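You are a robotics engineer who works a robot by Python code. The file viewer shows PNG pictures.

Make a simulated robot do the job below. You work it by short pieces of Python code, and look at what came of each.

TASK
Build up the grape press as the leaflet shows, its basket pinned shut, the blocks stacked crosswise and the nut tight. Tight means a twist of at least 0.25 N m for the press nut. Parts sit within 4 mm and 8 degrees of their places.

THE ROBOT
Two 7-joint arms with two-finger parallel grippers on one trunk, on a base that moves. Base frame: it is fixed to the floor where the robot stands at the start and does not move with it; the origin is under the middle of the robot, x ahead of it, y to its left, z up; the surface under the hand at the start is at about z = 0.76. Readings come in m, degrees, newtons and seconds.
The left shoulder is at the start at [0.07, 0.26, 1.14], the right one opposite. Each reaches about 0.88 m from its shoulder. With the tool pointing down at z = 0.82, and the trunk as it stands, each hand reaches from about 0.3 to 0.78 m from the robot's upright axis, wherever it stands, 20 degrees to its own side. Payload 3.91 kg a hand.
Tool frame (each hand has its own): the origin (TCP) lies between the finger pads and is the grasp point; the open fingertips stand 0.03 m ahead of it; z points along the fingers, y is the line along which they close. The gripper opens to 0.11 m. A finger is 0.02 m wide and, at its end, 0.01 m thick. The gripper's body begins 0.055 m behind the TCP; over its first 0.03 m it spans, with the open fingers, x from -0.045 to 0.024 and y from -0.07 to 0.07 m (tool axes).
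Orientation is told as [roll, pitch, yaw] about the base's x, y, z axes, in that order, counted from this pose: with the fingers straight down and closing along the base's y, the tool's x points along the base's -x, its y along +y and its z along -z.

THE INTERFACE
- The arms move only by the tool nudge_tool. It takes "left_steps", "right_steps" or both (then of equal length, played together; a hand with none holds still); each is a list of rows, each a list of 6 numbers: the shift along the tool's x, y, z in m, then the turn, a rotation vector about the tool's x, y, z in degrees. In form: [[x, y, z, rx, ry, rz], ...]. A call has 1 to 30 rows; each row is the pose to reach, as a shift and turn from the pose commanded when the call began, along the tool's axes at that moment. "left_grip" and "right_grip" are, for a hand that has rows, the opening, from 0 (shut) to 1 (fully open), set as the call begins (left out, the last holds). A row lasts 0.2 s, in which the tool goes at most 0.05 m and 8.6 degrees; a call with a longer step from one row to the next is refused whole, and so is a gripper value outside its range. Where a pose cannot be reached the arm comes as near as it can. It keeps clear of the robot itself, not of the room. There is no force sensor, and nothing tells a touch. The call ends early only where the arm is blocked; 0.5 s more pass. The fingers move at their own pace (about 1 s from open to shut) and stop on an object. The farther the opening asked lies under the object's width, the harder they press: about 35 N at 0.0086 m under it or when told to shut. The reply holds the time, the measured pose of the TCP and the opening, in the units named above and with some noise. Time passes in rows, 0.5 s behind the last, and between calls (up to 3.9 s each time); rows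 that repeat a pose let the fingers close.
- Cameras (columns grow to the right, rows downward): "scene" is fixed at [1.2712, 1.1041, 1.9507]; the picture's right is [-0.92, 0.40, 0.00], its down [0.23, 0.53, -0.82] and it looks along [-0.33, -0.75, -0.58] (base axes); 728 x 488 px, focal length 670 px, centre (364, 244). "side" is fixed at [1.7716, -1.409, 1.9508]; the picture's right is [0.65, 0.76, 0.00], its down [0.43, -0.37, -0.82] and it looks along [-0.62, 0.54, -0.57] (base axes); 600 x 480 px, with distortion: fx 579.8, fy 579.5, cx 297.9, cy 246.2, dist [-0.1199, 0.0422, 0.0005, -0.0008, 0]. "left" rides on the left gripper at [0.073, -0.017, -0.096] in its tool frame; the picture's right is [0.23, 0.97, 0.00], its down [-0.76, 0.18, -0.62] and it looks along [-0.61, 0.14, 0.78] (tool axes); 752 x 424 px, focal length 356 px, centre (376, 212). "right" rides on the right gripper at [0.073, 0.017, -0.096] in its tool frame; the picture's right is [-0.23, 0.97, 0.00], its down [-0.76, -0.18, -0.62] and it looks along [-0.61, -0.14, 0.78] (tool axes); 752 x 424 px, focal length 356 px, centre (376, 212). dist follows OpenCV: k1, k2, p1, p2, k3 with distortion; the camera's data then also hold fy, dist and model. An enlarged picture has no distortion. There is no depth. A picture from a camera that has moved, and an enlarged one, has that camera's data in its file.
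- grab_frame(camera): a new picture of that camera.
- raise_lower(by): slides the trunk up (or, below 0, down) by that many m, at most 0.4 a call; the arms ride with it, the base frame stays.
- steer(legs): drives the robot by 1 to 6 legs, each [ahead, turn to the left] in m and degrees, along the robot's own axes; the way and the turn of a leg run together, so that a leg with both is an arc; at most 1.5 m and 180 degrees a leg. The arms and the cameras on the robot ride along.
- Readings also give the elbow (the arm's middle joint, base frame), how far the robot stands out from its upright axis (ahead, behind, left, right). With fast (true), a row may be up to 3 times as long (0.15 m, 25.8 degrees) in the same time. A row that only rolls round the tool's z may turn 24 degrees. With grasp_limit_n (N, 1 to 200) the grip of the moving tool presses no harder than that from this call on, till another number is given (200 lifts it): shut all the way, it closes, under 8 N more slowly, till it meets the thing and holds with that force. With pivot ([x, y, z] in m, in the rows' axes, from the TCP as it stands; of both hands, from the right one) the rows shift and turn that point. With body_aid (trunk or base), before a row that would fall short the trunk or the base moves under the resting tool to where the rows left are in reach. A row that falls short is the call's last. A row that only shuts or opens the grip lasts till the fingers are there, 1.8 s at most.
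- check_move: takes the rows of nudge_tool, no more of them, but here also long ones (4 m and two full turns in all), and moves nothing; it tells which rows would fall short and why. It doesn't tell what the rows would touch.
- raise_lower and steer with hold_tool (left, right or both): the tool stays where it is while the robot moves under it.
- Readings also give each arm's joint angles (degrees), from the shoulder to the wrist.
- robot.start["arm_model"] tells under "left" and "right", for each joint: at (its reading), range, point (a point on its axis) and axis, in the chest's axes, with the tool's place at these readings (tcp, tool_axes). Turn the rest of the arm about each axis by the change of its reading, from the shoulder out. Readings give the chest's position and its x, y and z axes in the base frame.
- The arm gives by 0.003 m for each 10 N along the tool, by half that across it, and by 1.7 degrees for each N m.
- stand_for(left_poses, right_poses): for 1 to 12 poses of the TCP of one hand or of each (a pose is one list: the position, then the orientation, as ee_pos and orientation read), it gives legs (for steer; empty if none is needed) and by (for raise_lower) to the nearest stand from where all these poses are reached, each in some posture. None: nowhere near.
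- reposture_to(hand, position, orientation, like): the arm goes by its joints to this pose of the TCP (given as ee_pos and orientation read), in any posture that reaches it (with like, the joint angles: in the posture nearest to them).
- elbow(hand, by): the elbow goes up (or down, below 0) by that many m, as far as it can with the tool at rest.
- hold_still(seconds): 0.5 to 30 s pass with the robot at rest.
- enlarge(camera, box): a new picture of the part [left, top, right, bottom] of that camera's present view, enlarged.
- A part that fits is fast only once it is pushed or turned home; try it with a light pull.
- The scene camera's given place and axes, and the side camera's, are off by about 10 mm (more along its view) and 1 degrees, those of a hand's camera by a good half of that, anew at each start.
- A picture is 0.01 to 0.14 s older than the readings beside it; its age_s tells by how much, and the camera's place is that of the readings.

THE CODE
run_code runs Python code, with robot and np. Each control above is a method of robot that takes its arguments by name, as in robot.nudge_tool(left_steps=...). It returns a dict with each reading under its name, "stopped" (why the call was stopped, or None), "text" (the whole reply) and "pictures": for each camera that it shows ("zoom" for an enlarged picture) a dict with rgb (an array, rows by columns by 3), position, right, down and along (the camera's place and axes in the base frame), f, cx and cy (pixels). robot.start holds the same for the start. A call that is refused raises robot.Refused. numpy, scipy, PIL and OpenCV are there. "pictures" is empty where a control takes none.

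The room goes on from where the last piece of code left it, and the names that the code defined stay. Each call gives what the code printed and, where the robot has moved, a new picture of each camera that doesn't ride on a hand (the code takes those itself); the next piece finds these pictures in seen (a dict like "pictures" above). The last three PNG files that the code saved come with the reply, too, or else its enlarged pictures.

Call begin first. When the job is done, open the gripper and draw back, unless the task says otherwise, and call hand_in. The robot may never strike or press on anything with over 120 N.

Request:
begin()

```text
The code runs in /workdir/runs/start0.
t: 0.0
left_ee_pos: [0.3828, -0.0562, 1.1785]
left_orientation: [0.0, 0.1, 0.1]
left_gripper_width: 0.1099
left_joint angles: [149.8, -6.5, -107.7, 94.3, -55.3, 56.9, -160.3]
left_elbow: [0.2654, 0.1898, 1.4572]
right_ee_pos: [0.3948, -0.4953, 1.1773]
right_orientation: [0.1, -0.1, 0.1]
right_gripper_width: 0.1099
right_joint angles: [-7.5, 140.9, 12.3, 102.1, -76.3, 48.9, 117.7]
right_elbow: [0.1379, -0.4911, 1.4284]
trunk travel left (down, up): [-0.65, 0.29]
robot x, y, heading: [0.0029, -0.0038, -0.1]
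stands out: [0.446, 0.284, 0.323, 0.573]
chest position: [-0.0011, 0.0007, 1.1399]
chest axes: [[1.0, 0.0, -0.0001], [0.0, 1.0, 0.0002], [0.0001, -0.0002, 1.0]]
at 0 s; pictures: scene, side
```

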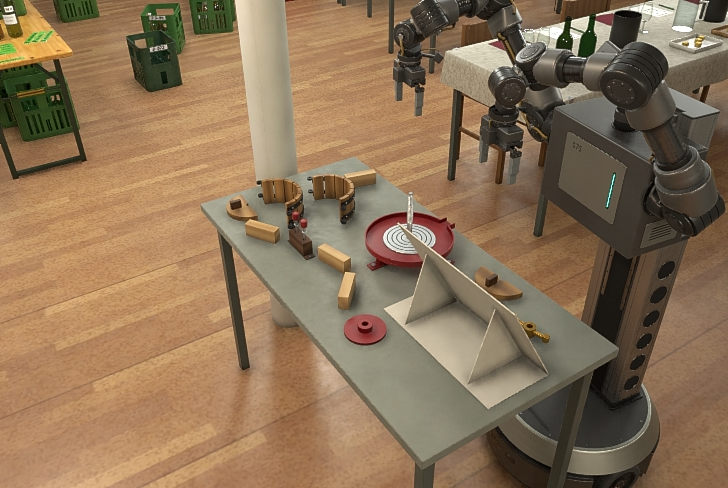

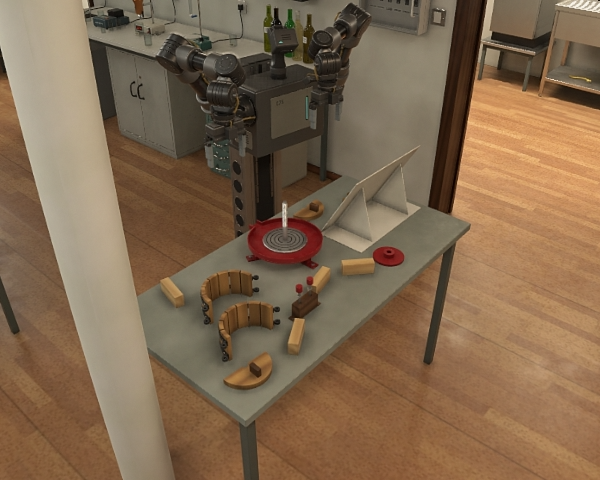

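```python
from PIL import Image
import json
print(robot.start.keys())
print(robot.start['text'] if 'text' in robot.start else '')
print(robot.start['arm_model'])
def save(p,name):
    Image.fromarray(p['rgb']).save(name)
for c in ['left','right']:
    r=robot.grab_frame(camera=c)
    p=r['pictures'][c]
    save(p,c+'.png')
    print({k:v for k,v in p.items() if k!='rgb'})
r=robot.enlarge(camera='scene',box=[200,140,560,400])
save(r['pictures']['zoom'],'z.png')
```

```text
dict_keys(['stopped', 'text', 't', 'left_ee_pos', 'left_orientation', 'left_gripper_width', 'left_joint angles', 'left_elbow', 'right_ee_pos', 'right_orientation', 'right_gripper_width', 'right_joint angles', 'right_elbow', 'trunk travel left (down, up)', 'robot x, y, heading', 'stands out', 'chest position', 'chest axes', 'pictures', 'arm_model'])
t: 0.0
left_ee_pos: [0.3828, -0.0562, 1.1785]
left_orientation: [0.0, 0.1, 0.1]
left_gripper_width: 0.1099
left_joint angles: [149.8, -6.5, -107.7, 94.3, -55.3, 56.9, -160.3]
left_elbow: [0.2654, 0.1898, 1.4572]
right_ee_pos: [0.3948, -0.4953, 1.1773]
right_orientation: [0.1, -0.1, 0.1]
right_gripper_width: 0.1099
right_joint angles: [-7.5, 140.9, 12.3, 102.1, -76.3, 48.9, 117.7]
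right_elbow: [0.1379, -0.4911, 1.4284]
trunk travel left (down, up): [-0.65, 0.29]
robot x, y, heading: [0.0029, -0.0038, -0.1]
stands out: [0.446, 0.284, 0.323, 0.573]
chest position: [-0.0011, 0.0007, 1.1399]
chest axes: [[1.0, 0.0, -0.0001], [0.0, 1.0, 0.0002], [0.0001, -0.0002, 1.0]]
{'left': {'at': [149.76, -6.47, -107.73, 94.31, -55.35, 56.88, -160.28], 'range': [[-66.0, 170.0], [-23.0, 147.0], [-147.0, 147.0], [2.0, 144.0], [-84.0, 84.0], [-115.0, 115.0], [-172.0, 172.0]], 'point': [[0.0699, 0.1881, 0.0], [0.0699, 0.2604, 0.0], [0.1267, 0.2476, 0.0975], [0.2657, 0.1885, 0.3173], [0.3213, -0.0343, 0.2714], [0.3824, -0.0562, 0.229], [0.3824, -0.0563, 0.174]], 'axis': [[0.0, -1.0, 0.0002], [-0.864, 0.0001, 0.5035], [-0.5003, 0.1125, -0.8585], [0.8402, 0.3026, -0.45], [-0.5146, 0.1833, -0.8376], [0.3371, 0.9415, -0.0011], [0.0002, 0.0011, 1.0]], 'slides': [False, False, False, False, False, False, False], 'tcp': [0.3824, -0.0564, 0.039], 'tool_axes': [[-1.0, -0.0004, 0.0002], [-0.0004, 1.0, -0.0011], [-0.0002, -0.0011, -1.0]]}, 'right': {'at': [-7.45, 140.94, 12.27, 102.13, -76.28, 48.94, 117.73], 'range': [[-66.0, 170.0], [-23.0, 147.0], [-147.0, 147.0], [2.0, 144.0], [-84.0, 84.0], [-115.0, 115.0], [-172.0, 172.0]], 'point': [[0.0699, -0.1875, 0.0001], [0.0699, -0.2599, 0.0001], [0.0813, -0.3314, 0.0876], [0.1385, -0.4932, 0.2917], [0.3669, -0.443, 0.279], [0.3941, -0.4948, 0.2281], [0.3941, -0.4948, 0.1731]], 'axis': [[0.0, -1.0, 0.0002], [-0.9916, 0.0, 0.1296], [0.1006, -0.63, 0.77], [-0.131, 0.7588, 0.638], [0.3055, -0.5813, 0.7542], [0.8852, 0.4653, 0.0001], [0.0002, -0.0002, -1.0]], 'slides': [False, False, False, False, False, False, False], 'tcp': [0.3941, -0.4948, 0.0381], 'tool_axes': [[-1.0, 0.0001, -0.0002], [0.0001, 1.0, -0.0002], [0.0002, -0.0002, -1.0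]]}}
{'position': array([ 0.3088, -0.073 ,  1.2756]), 'right': array([-2.289e-01,  9.735e-01,  2.000e-04]), 'down': array([0.7611, 0.1788, 0.6235]), 'along': array([ 0.6068,  0.1429, -0.7819]), 'f': 355.8, 'cx': 376.0, 'cy': 212.0, 'age_s': 0.048}
{'position': array([ 0.3208, -0.4783,  1.2742]), 'right': array([0.2272, 0.9738, 0.0016]), 'down': array([ 0.7619, -0.1787,  0.6225]), 'along': array([ 0.6066, -0.1402, -0.7825]), 'f': 355.8, 'cx': 376.0, 'cy': 212.0, 'age_s': 0.047}
at 0 s; pictures: left.png, right.png, z.png
```

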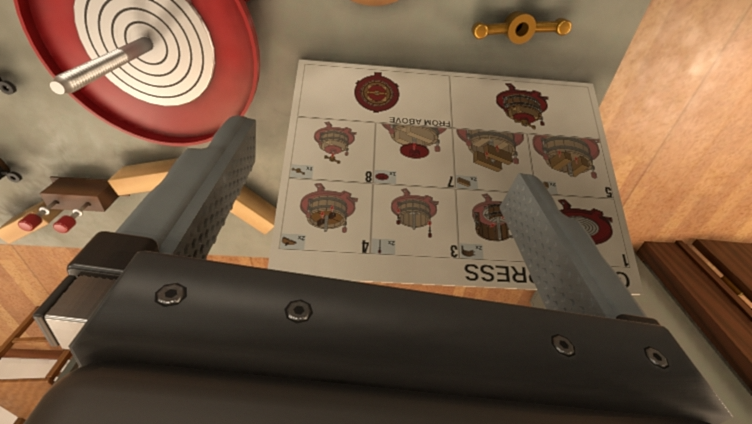

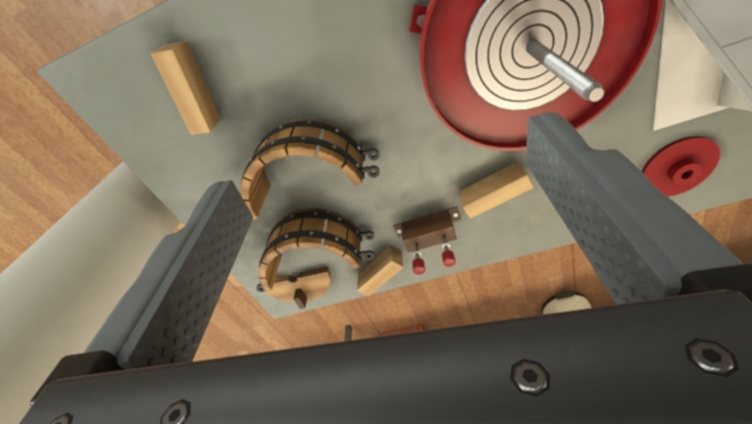

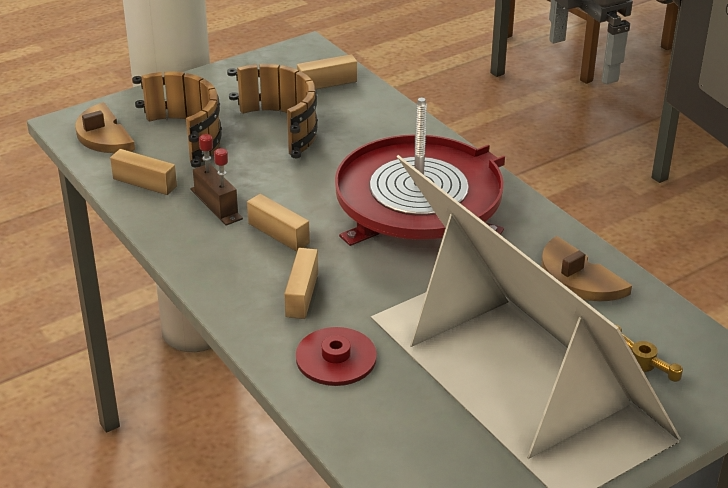

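```python
def zoom(cam,box,name,rot=False):
    r=robot.enlarge(camera=cam,box=box)
    p=r['pictures']['zoom']
    a=p['rgb']
    if rot: a=a[::-1,::-1]
    Image.fromarray(np.ascontiguousarray(a)).save(name)
    return p
p=zoom('left',[270,50,650,300],'a.png',True)
print(p['rgb'].shape)
p=zoom('left',[280,110,460,260],'b.png',True)
p=zoom('left',[440,110,620,260],'c.png',True)
```

```text
(424, 752, 3)
at 0 s; pictures: a.png, b.png, c.png
```

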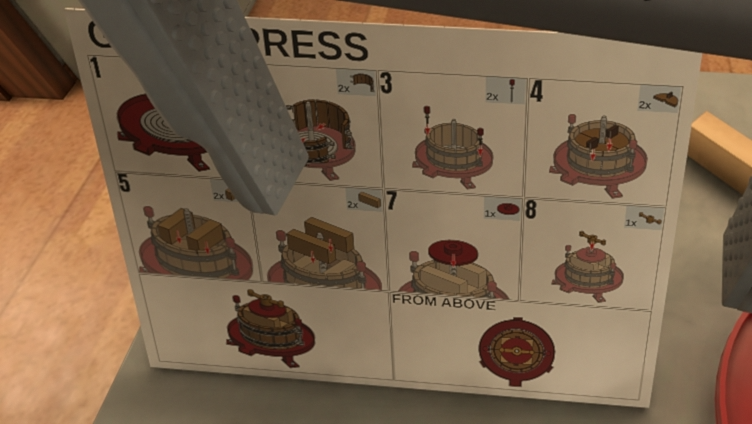

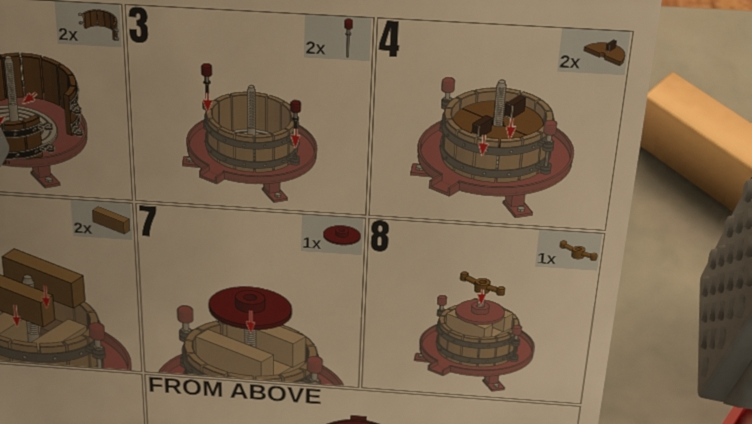

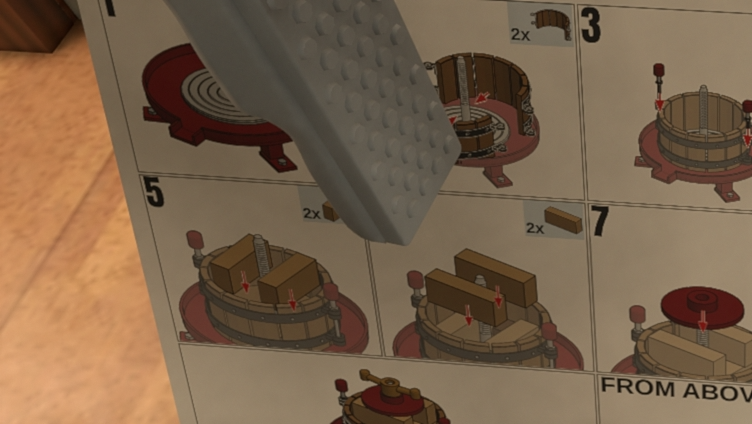

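```python
from scipy.spatial.transform import Rotation as Rot, Slerp
import cv2, time
R0=np.diag([-1.,1,-1])
def RR(r=0,p=0,y=0): return Rot.from_euler('xyz',[r,p,y],degrees=True).as_matrix()@R0
def toE(R): return Rot.from_matrix(R@R0.T).as_euler('xyz',degrees=True)
last=dict(robot.start)
cmd={}
def meas(h,r=None):
    r=r or last
    return np.array(r[h+'_ee_pos'],float),RR(*r[h+'_orientation'])
def sync(h): cmd[h]=meas(h)
sync('left');sync('right')
def upd(r):
    global last
    if 'left_ee_pos' in r: last=r
    if r.get('stopped'): print('STOPPED',r['stopped'])
    return r
def path_rows(h,wps,step=0.03,astep=7.0):
    p0,Ra=cmd[h]; out=[]; pp,Rp=p0,Ra
    for (p,R) in wps:
        p=np.array(p,float)
        rv=Rot.from_matrix(Rp.T@R).as_rotvec()
        n=max(1,int(np.ceil(max(np.linalg.norm(p-pp)/step,np.degrees(np.linalg.norm(rv))/astep))))
        for i in range(1,n+1):
            out.append((pp+(p-pp)*i/n, Rp@Rot.from_rotvec(rv*i/n).as_matrix()))
        pp,Rp=p,R
    return out
def torows(h,poses):
    p0,Ra=cmd[h]
    return [list(map(float,np.r_[Ra.T@(p-p0),np.degrees(Rot.from_matrix(Ra.T@R).as_rotvec())])) for p,R in poses]
def st(h):
    print(h,'pos',last[h+'_ee_pos'],'ori',last[h+'_orientation'],'w',last[h+'_gripper_width'],'q',last[h+'_joint angles'],'t',last['t'])
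def play(h,poses,grip=None,quiet=False,**kw):
    for i in range(0,len(poses),30):
        ch=poses[i:i+30]
        a={h+'_steps':torows(h,ch)}
        if grip is not None: a[h+'_grip']=float(grip)
        r=upd(robot.nudge_tool(**a,**kw))
        cmd[h]=(np.array(ch[-1][0],float),ch[-1][1])
        p,R=meas(h)
        e=p-cmd[h][0]; ea=np.degrees(np.linalg.norm(Rot.from_matrix(R.T@cmd[h][1]).as_rotvec()))
        if r.get('stopped') or np.linalg.norm(e)>0.01 or ea>4:
            print('OFF',e.round(4),round(ea,1)); print(r['text']); 
            if r.get('stopped'): sync(h)
            return False
    if not quiet: st(h)
    return True
def go(h,p=None,R=None,grip=None,step=0.03,astep=7.0,quiet=False,**kw):
    if p is None: p=cmd[h][0]
    if R is None: R=cmd[h][1]
    return play(h,path_rows(h,[(p,R)],step,astep),grip,quiet,**kw)
def chk(h,wps):
    poses=path_rows(h,wps,0.2,30)
    r=robot.check_move(**{h+'_steps':torows(h,poses)})
    print(r['text']); return r
def grab(c,name=None,rot=False):
    p=robot.grab_frame(camera=c)['pictures'][c]
    if name:
        a=p['rgb'][::-1,::-1] if rot else p['rgb']
        Image.fromarray(np.ascontiguousarray(a)).save(name)
    return p
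def ray(p,u,v):
    if 'dist' in p and p.get('dist') is not None:
        K=np.array([[p['f'],0,p['cx']],[0,p.get('fy',p['f']),p['cy']],[0,0,1]])
        x,y=cv2.undistortPoints(np.array([[[u,v]]],float),K,np.array(p['dist'],float))[0,0]
    else: x,y=(u-p['cx'])/p['f'],(v-p['cy'])/p['f']
    d=np.array(p['along'])+x*np.array(p['right'])+y*np.array(p['down'])
    return np.array(p['position']),d/np.linalg.norm(d)
def onz(p,u,v,z):
    o,d=ray(p,u,v); return o+d*(z-o[2])/d[2]
def proj(p,X):
    X=np.atleast_2d(X)-np.array(p['position'])
    z=X@np.array(p['along'])
    return np.c_[p['cx']+p['f']*(X@np.array(p['right']))/z,p['cy']+p['f']*(X@np.array(p['down']))/z]
def tri(obs):
    A=np.zeros((3,3));b=np.zeros(3)
    rs=[ray(*o) for o in obs]
    for o,d in rs:
        M=np.eye(3)-np.outer(d,d);A+=M;b+=M@o
    X=np.linalg.solve(A,b)
    return X,[round(float(np.linalg.norm(np.cross(X-o,d))),4) for o,d in rs]
L0=grab('left');Rr0=grab('right')
print(tri([(L0,145,43),(Rr0,533,45)]),tri([(L0,57,87),(Rr0,596,94)]))
for uv in [(298,60),(596,83),(523,28),(375,0)]: print(onz(L0,*uv,0.76))
chk('left',[([0.42,0.02,1.14],RR(0,0,0))])
```

```text
(array([ 0.47370796, -0.31801523,  0.8146269 ]), [0.0033, 0.0033]) (array([ 0.4751782 , -0.31640857,  0.96780487]), [0.0009, 0.0009])
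[ 0.47200932 -0.14525106  0.76      ]
[0.40565384 0.27488915 0.76      ]
[0.364191   0.13834656 0.76      ]
[ 0.37761892 -0.05796765  0.76      ]
every row is in reach
at 0 s; pictures: scene, side
```

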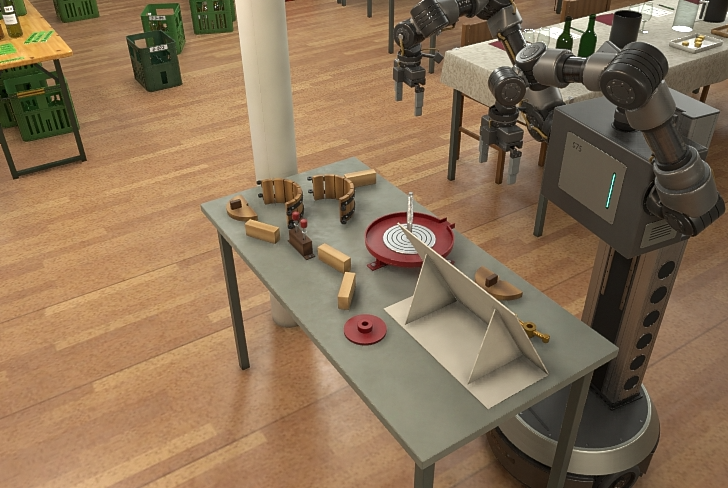

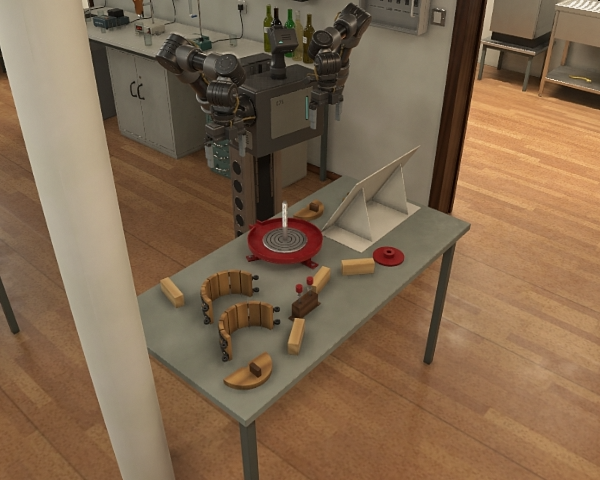

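```python
go('left',[0.40,0.02,1.13],RR(0,-18,0))
L1=grab('left','a.png',True)
```

```text
left pos [0.4012, 0.0208, 1.1313] ori [-0.2, -17.9, -0.1] w 0.1099 q [150.0, 3.0, -107.9, 119.0, -55.1, 29.2, -151.5] t 1.3
at 1 s; pictures: scene, side, a.png
```

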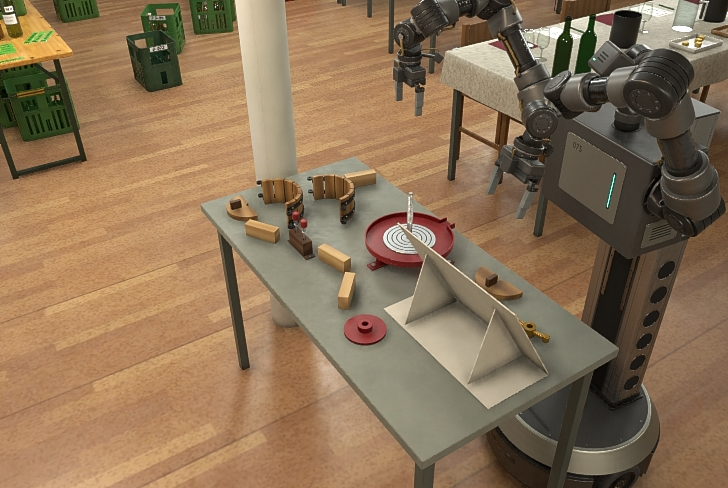

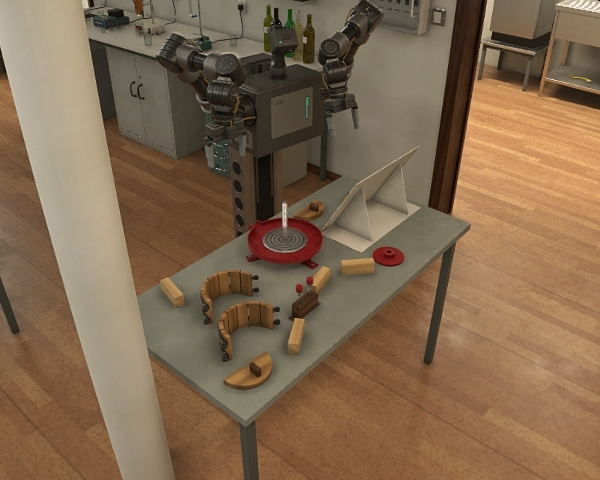

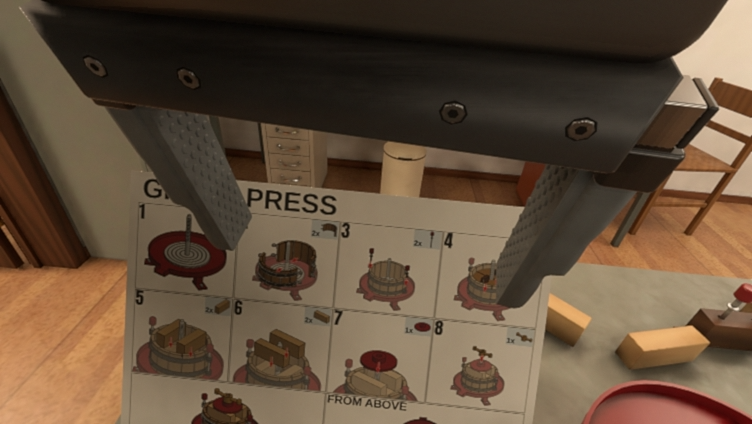

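```python
def zr(cam,box,name):
    l,t,r,b=box
    return zoom(cam,[752-r,424-b,752-l,424-t],name,True)
zr('left',[135,195,345,310],'a.png');zr('left',[130,285,340,400],'b.png');zr('left',[325,215,535,325],'c.png')
```

```text
at 1 s; pictures: a.png, b.png, c.png
```

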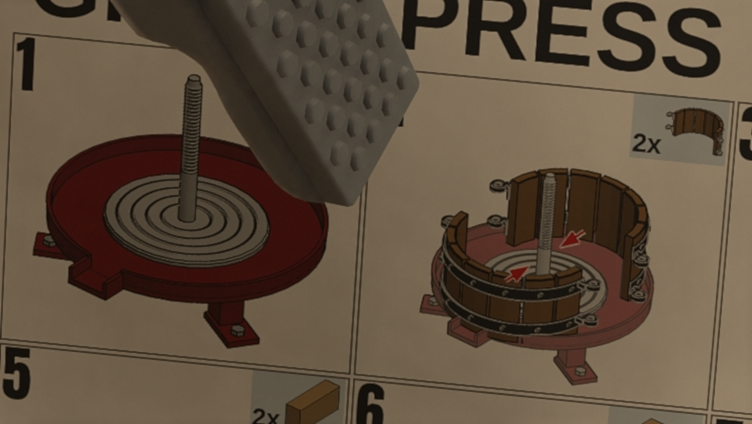

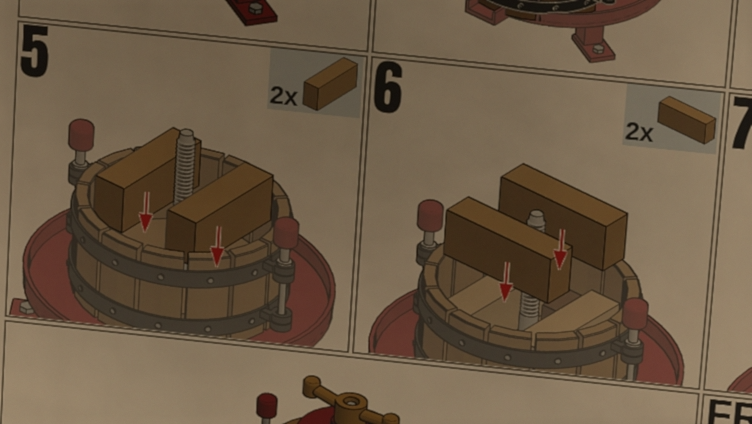

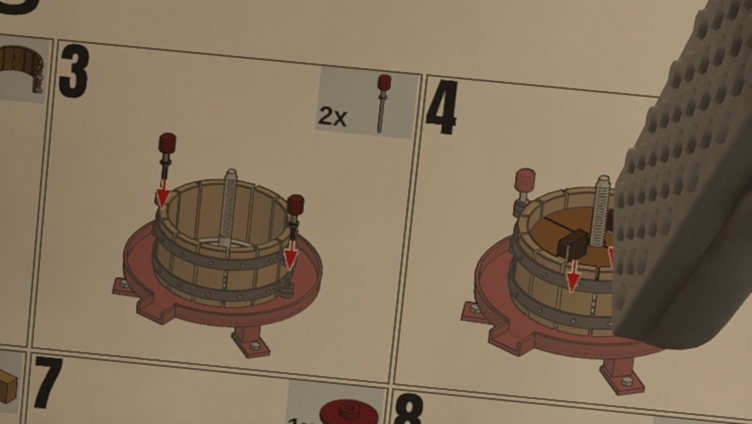

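```python
go('left',[0.40,-0.03,1.10],RR(0,0,0))
L2=grab('left','d.png',True)
```

```text
left pos [0.4003, -0.0313, 1.1011] ori [0.1, -0.2, -0.1] w 0.1099 q [141.0, -3.5, -109.4, 104.0, -53.3, 43.6, -156.7] t 2.4
at 2 s; pictures: scene, side, d.png
```

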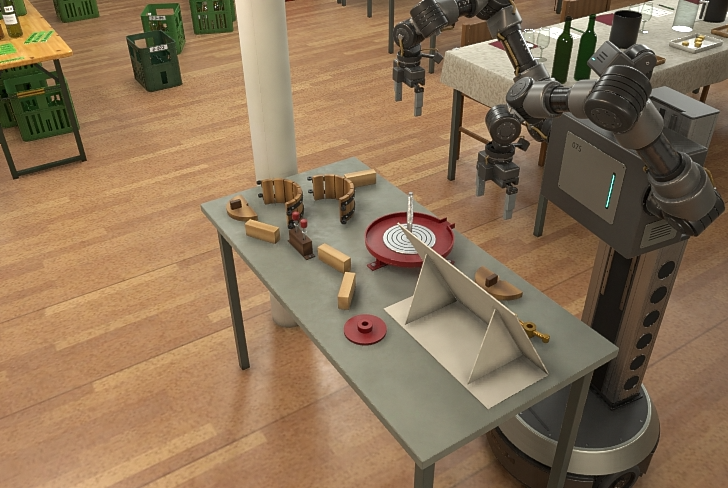

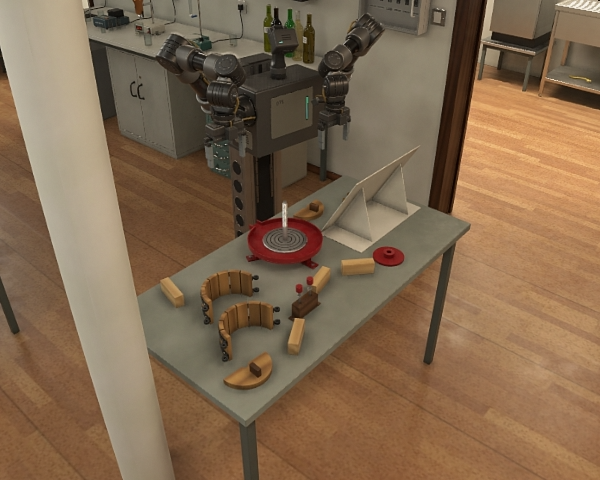

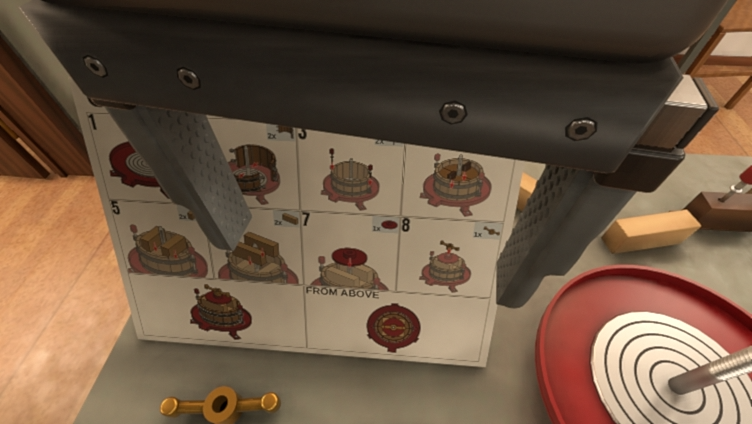

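```python
zr('left',[330,292,456,363],'a.png');zr('left',[160,275,286,346],'b.png');zr('left',[395,147,521,218],'c.png')
```

```text
at 2 s; pictures: a.png, b.png, c.png
```

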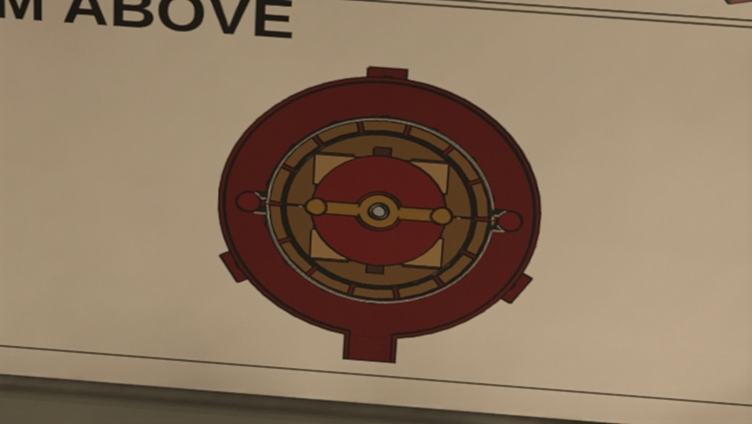

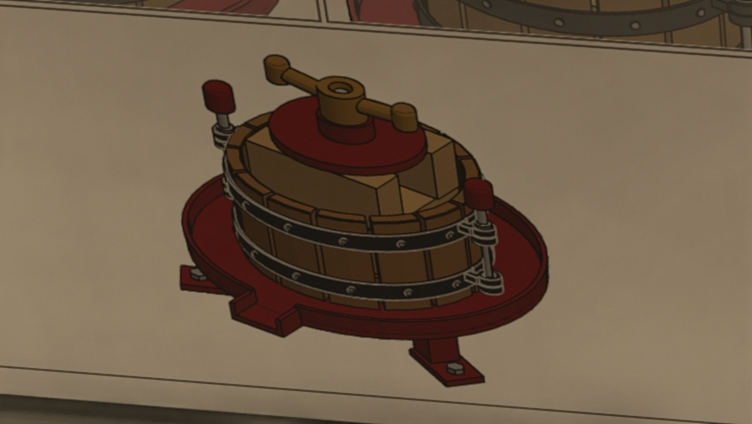

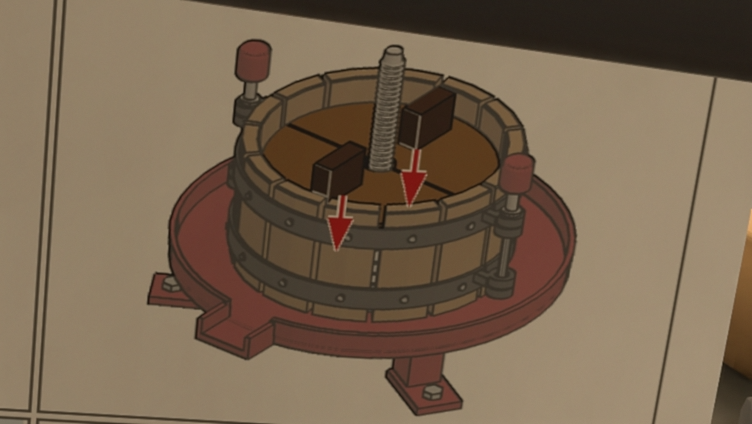

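```python
go('left',[0.38,0.05,1.18],RR(0,0,0))
go('right',[0.42,-0.55,1.12],RR(0,10,0))
R1=grab('right','a.png')
zoom('side',[150,190,420,400],'b.png')
```

```text
left pos [0.3784, 0.0512, 1.1812] ori [-0.2, -0.2, 0.0] w 0.1099 q [151.0, 9.0, -108.7, 109.9, -57.5, 53.2, -163.2] t 3.7
right pos [0.4206, -0.5512, 1.1201] ori [-0.2, 10.2, -0.1] w 0.1099 q [-23.3, 143.6, 4.6, 88.1, -75.5, 51.9, 104.2] t 5.3
at 5 s; pictures: scene, side, a.png, b.png
```

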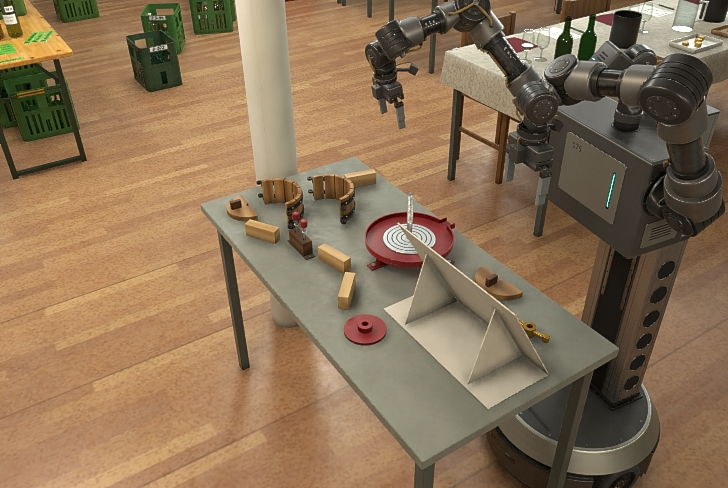

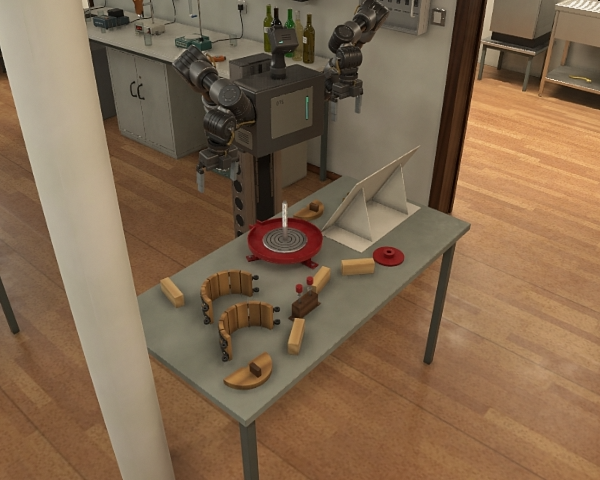

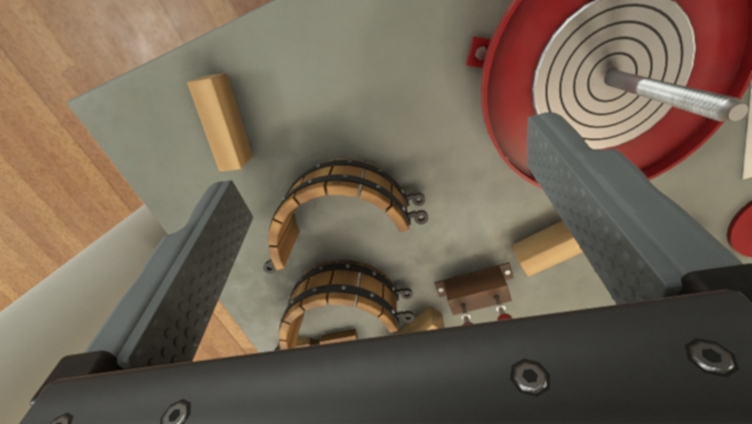

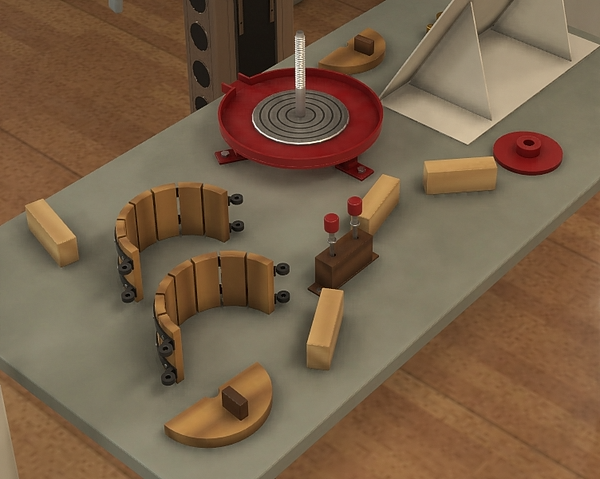

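```python
def camT(p,h,r=None):
    P,R=meas(h,r)
    return R.T@(p['position']-P), R.T@np.c_[p['right'],p['down'],p['along']]
R1=grab('right'); L1=grab('left')
CT={'right':camT(R1,'right'),'left':camT(L1,'left')}
print(CT)
def lookpos(h,X,R,dist,uv=(376,110)):
    t,C=CT[h]
    d=C@np.array([(uv[0]-376)/355.8,(uv[1]-212)/355.8,1]); d/=np.linalg.norm(d)
    return np.array(X)-R@(t+d*dist)
PC=np.array([0.474,-0.317,0.86])
views=[]
for e,dist in [((0,10,0),0.36),((0,10,45),0.36),((0,10,90),0.36),((0,0,-45),0.36),((0,10,-90),0.36),((0,-10,0),0.34),((0,10,135),0.36),((0,10,180),0.36)]:
    R=RR(0,0,0); R=Rot.from_euler('z',e[2],degrees=True).as_matrix()@RR(e[0],e[1],0)
    p=lookpos('right',PC,R,dist); print(e,p.round(3))
    views.append((p,R))
    chk('right',[(p,R)])
```

```text
{'right': (array([ 0.07348701,  0.01837018, -0.09545893]), array([[-2.26760161e-01, -7.61860142e-01, -6.06705767e-01],
       [ 9.73893614e-01, -1.77873804e-01, -1.40769439e-01],
       [-7.12830009e-04, -6.22748620e-01,  7.82415572e-01]])), 'left': (array([ 0.07416549, -0.0156325 , -0.0959869 ]), array([[ 0.22610386, -0.76207842, -0.60677253],
       [ 0.97409728,  0.17838662,  0.1388342 ],
       [ 0.00241088, -0.62243325,  0.7826663 ]]))}
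(0, 10, 0) [ 0.455 -0.304  1.104]
every row is in reach
(0, 10, 45) [ 0.452 -0.321  1.104]
right hand would fall short: row 2 (row 2: joint 2, 5 at its end (1 is at the shoulder); short by 0.01 m and 2.0 degrees; another posture of the arm reaches the last pose; with body_aid the robot looks for a place from which the rows are in reach)
(0, 10, 90) [ 0.461 -0.336  1.104]
every row is in reach
(0, 0, -45) [ 0.44  -0.265  1.097]
right hand would fall short: row 2 (row 2: joint 5, 7 at its end (1 is at the shoulder); short by 0.11 m and 17.0 degrees; another posture of the arm reaches the last pose; with body_aid the robot looks for a place from which the rows are in reach)
(0, 10, -90) [ 0.487 -0.298  1.104]
right hand would fall short: row 2, 3 (row 2: joint 5, 7 at its end (1 is at the shoulder); short by 0.039 m and 14.0 degrees; another posture of the arm reaches the last pose; with body_aid the robot looks for a place from which the rows are in reach)
(0, -10, 0) [ 0.383 -0.306  1.066]
right hand would fall short: row 2 (row 2: joint 2, 7 at its end (1 is at the shoulder); short by 0.013 m and 1.0 degrees; the last pose is in reach with the trunk moved by -0.1 m; with body_aid the robot looks for a place from which the rows are in reach)
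(0, 10, 135) [ 0.478 -0.339  1.104]
every row is in reach
(0, 10, 180) [ 0.493 -0.33   1.104]
every row is in reach
at 5 s; pictures: scene, side
```

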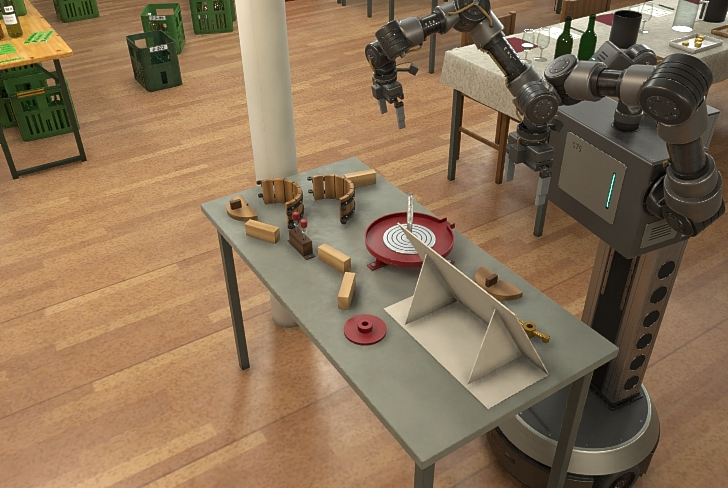

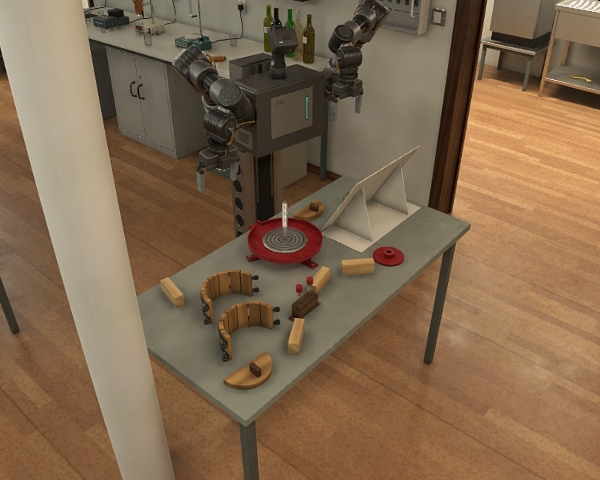

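```python
from scipy.optimize import least_squares
AM=robot.start['arm_model']
def chest(r=None):
    r=r or last
    return np.array(r['chest position']),np.array(r['chest axes']).T
def fk(h,q,ch=None,allp=False):
    m=AM[h]; R=np.eye(3); t=np.zeros(3); pts=[]
    for i in range(7):
        a=np.array(m['axis'][i]);a=a/np.linalg.norm(a); p=np.array(m['point'][i])
        pts.append(R@p+t)
        Ri=Rot.from_rotvec(a*np.radians(q[i]-m['at'][i])).as_matrix()
        t=t+R@(p-Ri@p); R=R@Ri
    P=R@np.array(m['tcp'])+t; RT=R@np.array(m['tool_axes']).T
    c,C=ch or chest()
    if allp: return [c+C@x for x in pts+[P]]
    return c+C@P, C@RT
def ik(h,P,R,q0,ch=None,w=0.0,qref=None,margin=1.0):
    rg=np.array(AM[h]['range']); lo=rg[:,0]+margin; hi=rg[:,1]-margin
    qref=np.array(q0 if qref is None else qref)
    def f(q):
        p,r=fk(h,q,ch)
        return np.r_[(p-P)*1000,np.degrees(Rot.from_matrix(r.T@R).as_rotvec())*3,w*(q-qref)]
    s=least_squares(f,np.clip(q0,lo+.01,hi-.01),bounds=(lo,hi),max_nfev=60)
    return s.x,np.linalg.norm(s.fun[:6])
for h in ['left','right']:
    p,R=fk(h,last[h+'_joint angles']); print(p,toE(R),last[h+'_ee_pos'])
    print(np.array(fk(h,[0,0,0,0,0,0,0],allp=True)).round(3))
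for i in range(4):
    r=robot.grab_frame(camera='right'); p=r['pictures']['right']; print(p['position'],p['along'],r.get('right_ee_pos'),r.get('t'))
rng=np.random.default_rng(0)
def sols(h,P,R,n=30,ch=None):
    rg=np.array(AM[h]['range']); out=[]
    for i in range(n):
        q,e=ik(h,P,R,rng.uniform(rg[:,0],rg[:,1]),ch,w=0.003,qref=rg.mean(1))
        if e<1: out.append((round(float(np.min(np.minimum(q-rg[:,0],rg[:,1]-q))),0),q.round(0).tolist(),fk(h,q,ch,True)[3].round(2).tolist()))
    out.sort(reverse=True); return out
t0=time.time()
for s in sols('right',np.array([0.474,-0.317,0.95]),RR(0,0,0),20): print(s)
print(time.time()-t0)
```

```text
[0.37867717 0.04892974 1.18086014] [-0.1206938  -0.20249982 -0.01049582] [0.38, 0.0498, 1.1791]
[[0.069 0.187 1.141]
 [0.069 0.26  1.141]
 [0.069 0.26  1.027]
 [0.1   0.26  0.762]
 [0.069 0.26  0.53 ]
 [0.069 0.26  0.453]
 [0.069 0.26  0.398]
 [0.069 0.26  0.263]]
[ 0.41967788 -0.55128144  1.12081085] [-0.2379162  10.14032845 -0.06787432] [0.4206, -0.5512, 1.1201]
[[ 0.069 -0.188  1.141]
 [ 0.069 -0.261  1.141]
 [ 0.069 -0.261  1.027]
 [ 0.1   -0.261  0.762]
 [ 0.069 -0.261  0.53 ]
 [ 0.069 -0.261  0.453]
 [ 0.069 -0.261  0.398]
 [ 0.069 -0.261  0.263]]
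[ 0.3652 -0.5324  1.227 ] [ 0.4584 -0.1443 -0.877 ] None None
[ 0.3652 -0.5324  1.227 ] [ 0.4584 -0.1443 -0.877 ] None None
[ 0.3652 -0.5324  1.227 ] [ 0.4584 -0.1443 -0.877 ] None None
[ 0.3652 -0.5324  1.227 ] [ 0.4584 -0.1443 -0.877 ] None None
(5.0, [114.0, 45.0, -111.0, 116.0, -79.0, 14.0, 159.0], [0.34, -0.51, 1.25])
(1.0, [111.0, 46.0, -106.0, 115.0, -83.0, 13.0, 158.0], [0.34, -0.51, 1.24])
(1.0, [-47.0, 146.0, 35.0, 117.0, -50.0, 19.0, 163.0], [0.32, -0.46, 1.34])
(1.0, [-47.0, 146.0, 35.0, 117.0, -50.0, 19.0, 163.0], [0.32, -0.46, 1.34])
(1.0, [-47.0, 146.0, 35.0, 117.0, -50.0, 19.0, 163.0], [0.32, -0.46, 1.34])
3.2630529403686523
at 5 s; pictures: none, as the robot has not moved
```

```python
def axes0(h,q):
    m=AM[h]; R=np.eye(3); out=[]
    for i in range(7):
        a=np.array(m['axis'][i]);a=a/np.linalg.norm(a); out.append(R@a)
        R=R@Rot.from_rotvec(a*np.radians(q[i]-m['at'][i])).as_matrix()
    return np.array(out)
print(axes0('right',[0]*7).round(2))
for dz in [0,0.14,0.28]:
  for z in [0.85,1.05]:
    for yaw in [0,90]:
        ch=(np.array([0,0,1.14+dz]),np.eye(3))
        s=sols('right',np.array([0.474,-0.317,z]),RR(0,0,yaw),14,ch)
        print(dz,z,yaw,s[:1], [x for x in s if x[1][1]>100][:1])
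```

```text
[[ 0. -1.  0.]
 [-1. -0. -0.]
 [ 0. -0. -1.]
 [-0. -1.  0.]
 [-1. -0.  0.]
 [ 0. -1.  0.]
 [-0. -0. -1.]]
0 0.85 0 [(1.0, [92.0, 47.0, -99.0, 112.0, -83.0, -1.0, 155.0], [0.35, -0.51, 1.15])] [(1.0, [-61.0, 146.0, 34.0, 115.0, -46.0, 7.0, 162.0], [0.37, -0.46, 1.27])]
0 0.85 90 [(1.0, [113.0, -22.0, 133.0, 115.0, 51.0, 6.0, 93.0], [0.41, -0.14, 1.26])] [(1.0, [-61.0, 146.0, 34.0, 115.0, -46.0, 7.0, 72.0], [0.37, -0.46, 1.27])]
0 1.05 0 [(1.0, [129.0, 42.0, -114.0, 112.0, -83.0, 27.0, 155.0], [0.31, -0.49, 1.32])] [(1.0, [-36.0, 146.0, 39.0, 114.0, -59.0, 33.0, 159.0], [0.28, -0.46, 1.39])]
0 1.05 90 [(1.0, [141.0, -22.0, 133.0, 115.0, 52.0, 34.0, 93.0], [0.32, -0.14, 1.4])] [(1.0, [-36.0, 146.0, 39.0, 114.0, -59.0, 33.0, 69.0], [0.28, -0.46, 1.39])]
0.14 0.85 0 [(6.0, [67.0, 44.0, -88.0, 98.0, -78.0, -18.0, 142.0], [0.34, -0.5, 1.17])] []
0.14 0.85 90 [(1.0, [63.0, 44.0, -80.0, 97.0, -83.0, -20.0, 51.0], [0.33, -0.5, 1.15])] []
0.14 1.05 0 [(1.0, [104.0, 46.0, -103.0, 115.0, -83.0, 7.0, 158.0], [0.35, -0.51, 1.34])] [(1.0, [-52.0, 146.0, 34.0, 117.0, -48.0, 14.0, 163.0], [0.34, -0.46, 1.46])]
0.14 1.05 90 [(1.0, [122.0, -22.0, 133.0, 117.0, 51.0, 13.0, 92.0], [0.39, -0.14, 1.45])] [(1.0, [-52.0, 146.0, 34.0, 117.0, -48.0, 14.0, 73.0], [0.34, -0.46, 1.46])]
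0.28 0.85 0 [(22.0, [10.0, 2.0, 4.0, 83.0, 16.0, -93.0, -20.0], [0.17, -0.27, 1.05])] []
0.28 0.85 90 [(33.0, [65.0, 35.0, -114.0, 79.0, -48.0, -13.0, 44.0], [0.36, -0.45, 1.27])] []
0.28 1.05 0 [(1.0, [76.0, 46.0, -90.0, 105.0, -83.0, -12.0, 149.0], [0.35, -0.51, 1.35])] []
0.28 1.05 90 [(3.0, [102.0, -20.0, 135.0, 109.0, 48.0, -1.0, 97.0], [0.43, -0.15, 1.47])] []
at 5 s; pictures: none, as the robot has not moved
```

```python
def projd(p,X):
    X=np.atleast_2d(X)-np.array(p['position'])
    z=X@np.array(p['along']); x=(X@np.array(p['right']))/z; y=(X@np.array(p['down']))/z
    if p.get('dist') is not None:
        k1,k2,p1,p2,k3=p['dist']; r2=x*x+y*y; s=1+k1*r2+k2*r2*r2+k3*r2**3
        x,y=x*s+2*p1*x*y+p2*(r2+2*x*x),y*s+p1*(r2+2*y*y)+2*p2*x*y
    u=p['cx']+p['f']*x; v=p['cy']+p.get('fy',p['f'])*y
    u[z<=0]=-1e4
    return np.c_[u,v]
def ortho(p,c,half,z,name=None,n=800,grid=0.05,gain=1.0):
    # picture: up = +x, left = +y
    hx,hy=(half,half) if np.isscalar(half) else half
    s=2*max(hx,hy)/n; H=int(2*hx/s); W=int(2*hy/s)
    xs=c[0]+hx-(np.arange(H)+.5)*s; ys=c[1]+hy-(np.arange(W)+.5)*s
    X,Y=np.meshgrid(xs,ys,indexing='ij')
    uv=projd(p,np.c_[X.ravel(),Y.ravel(),np.full(X.size,z)])-0.5
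    im=cv2.remap(p['rgb'],uv[:,0].reshape(H,W).astype('f4'),uv[:,1].reshape(H,W).astype('f4'),cv2.INTER_CUBIC)
    if gain!=1: im=np.clip(255*(im/255.)**(1/gain),0,255).astype('u1')
    if grid:
        ov=im.copy()
        for x in np.arange(np.ceil((c[0]-hx)/grid),np.floor((c[0]+hx)/grid)+1)*grid:
            r=int(round((c[0]+hx-x)/s-.5)); cv2.line(ov,(0,r),(W,r),(0,255,255),1); cv2.putText(im,'%.3f'%x,(2,r-2),0,0.38,(255,255,0),1);cv2.putText(ov,'%.3f'%x,(2,r-2),0,0.38,(255,255,0),1)
        for y in np.arange(np.ceil((c[1]-hy)/grid),np.floor((c[1]+hy)/grid)+1)*grid:
            k=int(round((c[1]+hy-y)/s-.5)); cv2.line(ov,(k,0),(k,H),(0,255,255),1); cv2.putText(im,'%.3f'%y,(k+2,12),0,0.38,(255,255,0),1);cv2.putText(ov,'%.3f'%y,(k+2,12),0,0.38,(255,255,0),1)
        im=cv2.addWeighted(im,0.7,ov,0.3,0)
    if name: Image.fromarray(im).save(name)
    return im
S=seen['scene'];D=seen['side']
print({k:v for k,v in D.items() if k!='rgb'})
ortho(S,(0.5,-0.28),(0.5,0.75),0.76,'a.png',n=1100,grid=0.1);ortho(D,(0.5,-0.28),(0.5,0.75),0.76,'b.png',n=1100,grid=0.1)
for uv in [(201,206),(357,158),(618,348),(420,462)]: print(onz(S,*uv,0.76))
for uv in [(430,362),(583,500)]: pass
print(onz(D,430,362,0),onz(S,243,368,0))
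```

```text
{'position': array([ 1.7716, -1.409 ,  1.9508]), 'right': array([0.6521, 0.7581, 0.    ]), 'down': array([ 0.4312, -0.3709, -0.8225]), 'along': array([-0.6235,  0.5364, -0.5688]), 'f': 579.8, 'cx': 297.9, 'cy': 246.2, 'fy': 579.5, 'dist': array([-0.1199,  0.0422,  0.0005, -0.0008,  0.    ]), 'model': 'radial', 'age_s': 0.109}
[ 1.00024117 -0.86987824  0.76      ]
[ 0.38510163 -0.97368911  0.76      ]
[0.18485041 0.23173562 0.76      ]
[0.80295972 0.33417571 0.76      ]
[0.74674944 0.27963019 0.        ] [ 0.94454822 -0.84039506  0.        ]
at 5 s; pictures: a.png, b.png
```

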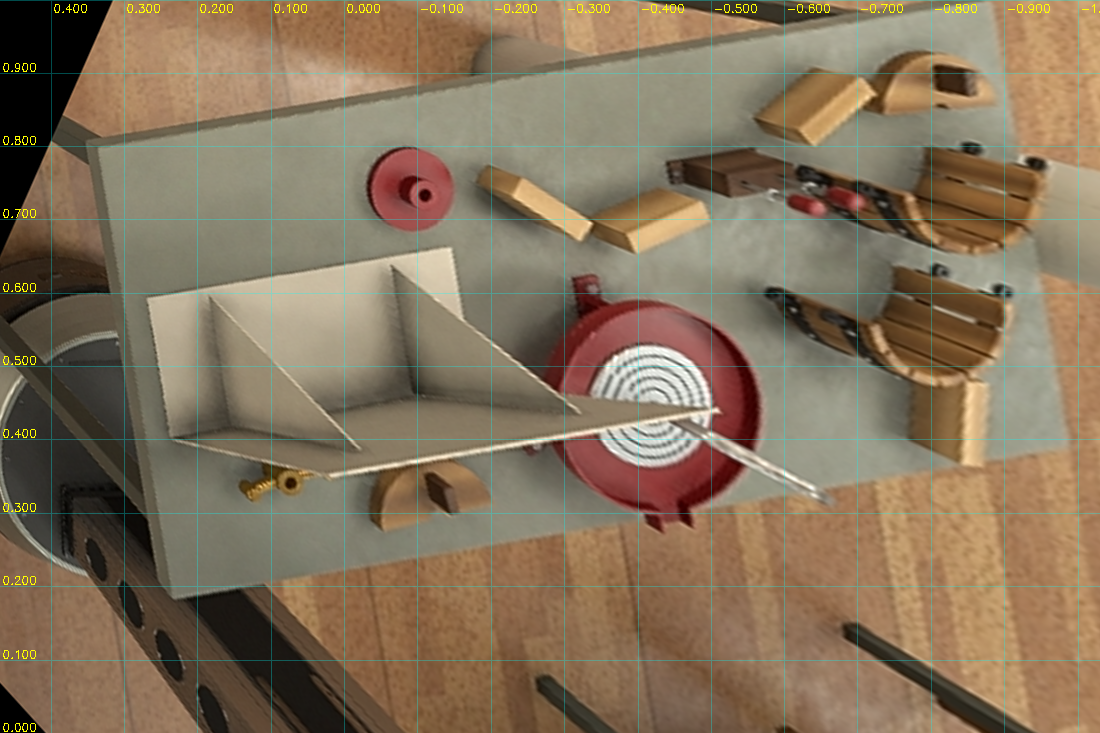

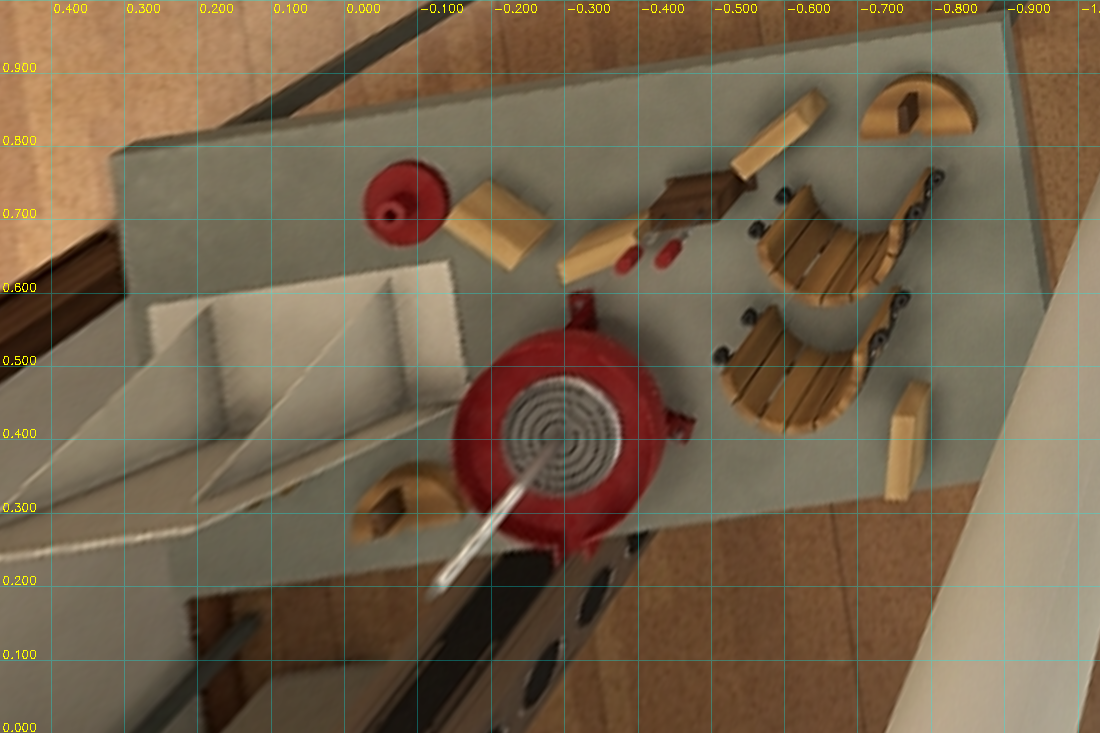

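```python
zoom('scene',[440,290,728,488],'a.png')
zoom('side',[150,40,380,270],'b.png')
print('pillar',onz(S,285,327,0),onz(S,272,318,0),onz(S,298,322,0))
for uv in [(585,385),(560,485)]:
    print([onz(S,*uv,z).round(3) for z in (0.7,0.5,0.3,0.2)])
th=np.radians(np.arange(0,360,10))
im=S['rgb'].copy()
for z,r in [(0.0,0.284),(0.2,0.284)]:
    for u,v in projd(S,np.c_[r*np.cos(th),r*np.sin(th),np.full(36,z)]): cv2.circle(im,(int(u),int(v)),1,(0,255,0),-1)
Image.fromarray(im).save('c.png')
```

```text
pillar [ 7.14142249e-01 -1.00422703e+00 -2.22044605e-16] [ 0.74785217 -1.08265473  0.        ] [ 6.52391702e-01 -1.01209407e+00 -2.22044605e-16]
[array([0.296, 0.259, 0.7  ]), array([0.14 , 0.123, 0.5  ]), array([-0.016, -0.012,  0.3  ]), array([-0.094, -0.079,  0.2  ])]
[array([0.532, 0.469, 0.7  ]), array([0.413, 0.367, 0.5  ]), array([0.295, 0.265, 0.3  ]), array([0.236, 0.215, 0.2  ])]
at 5 s; pictures: a.png, b.png, c.png
```

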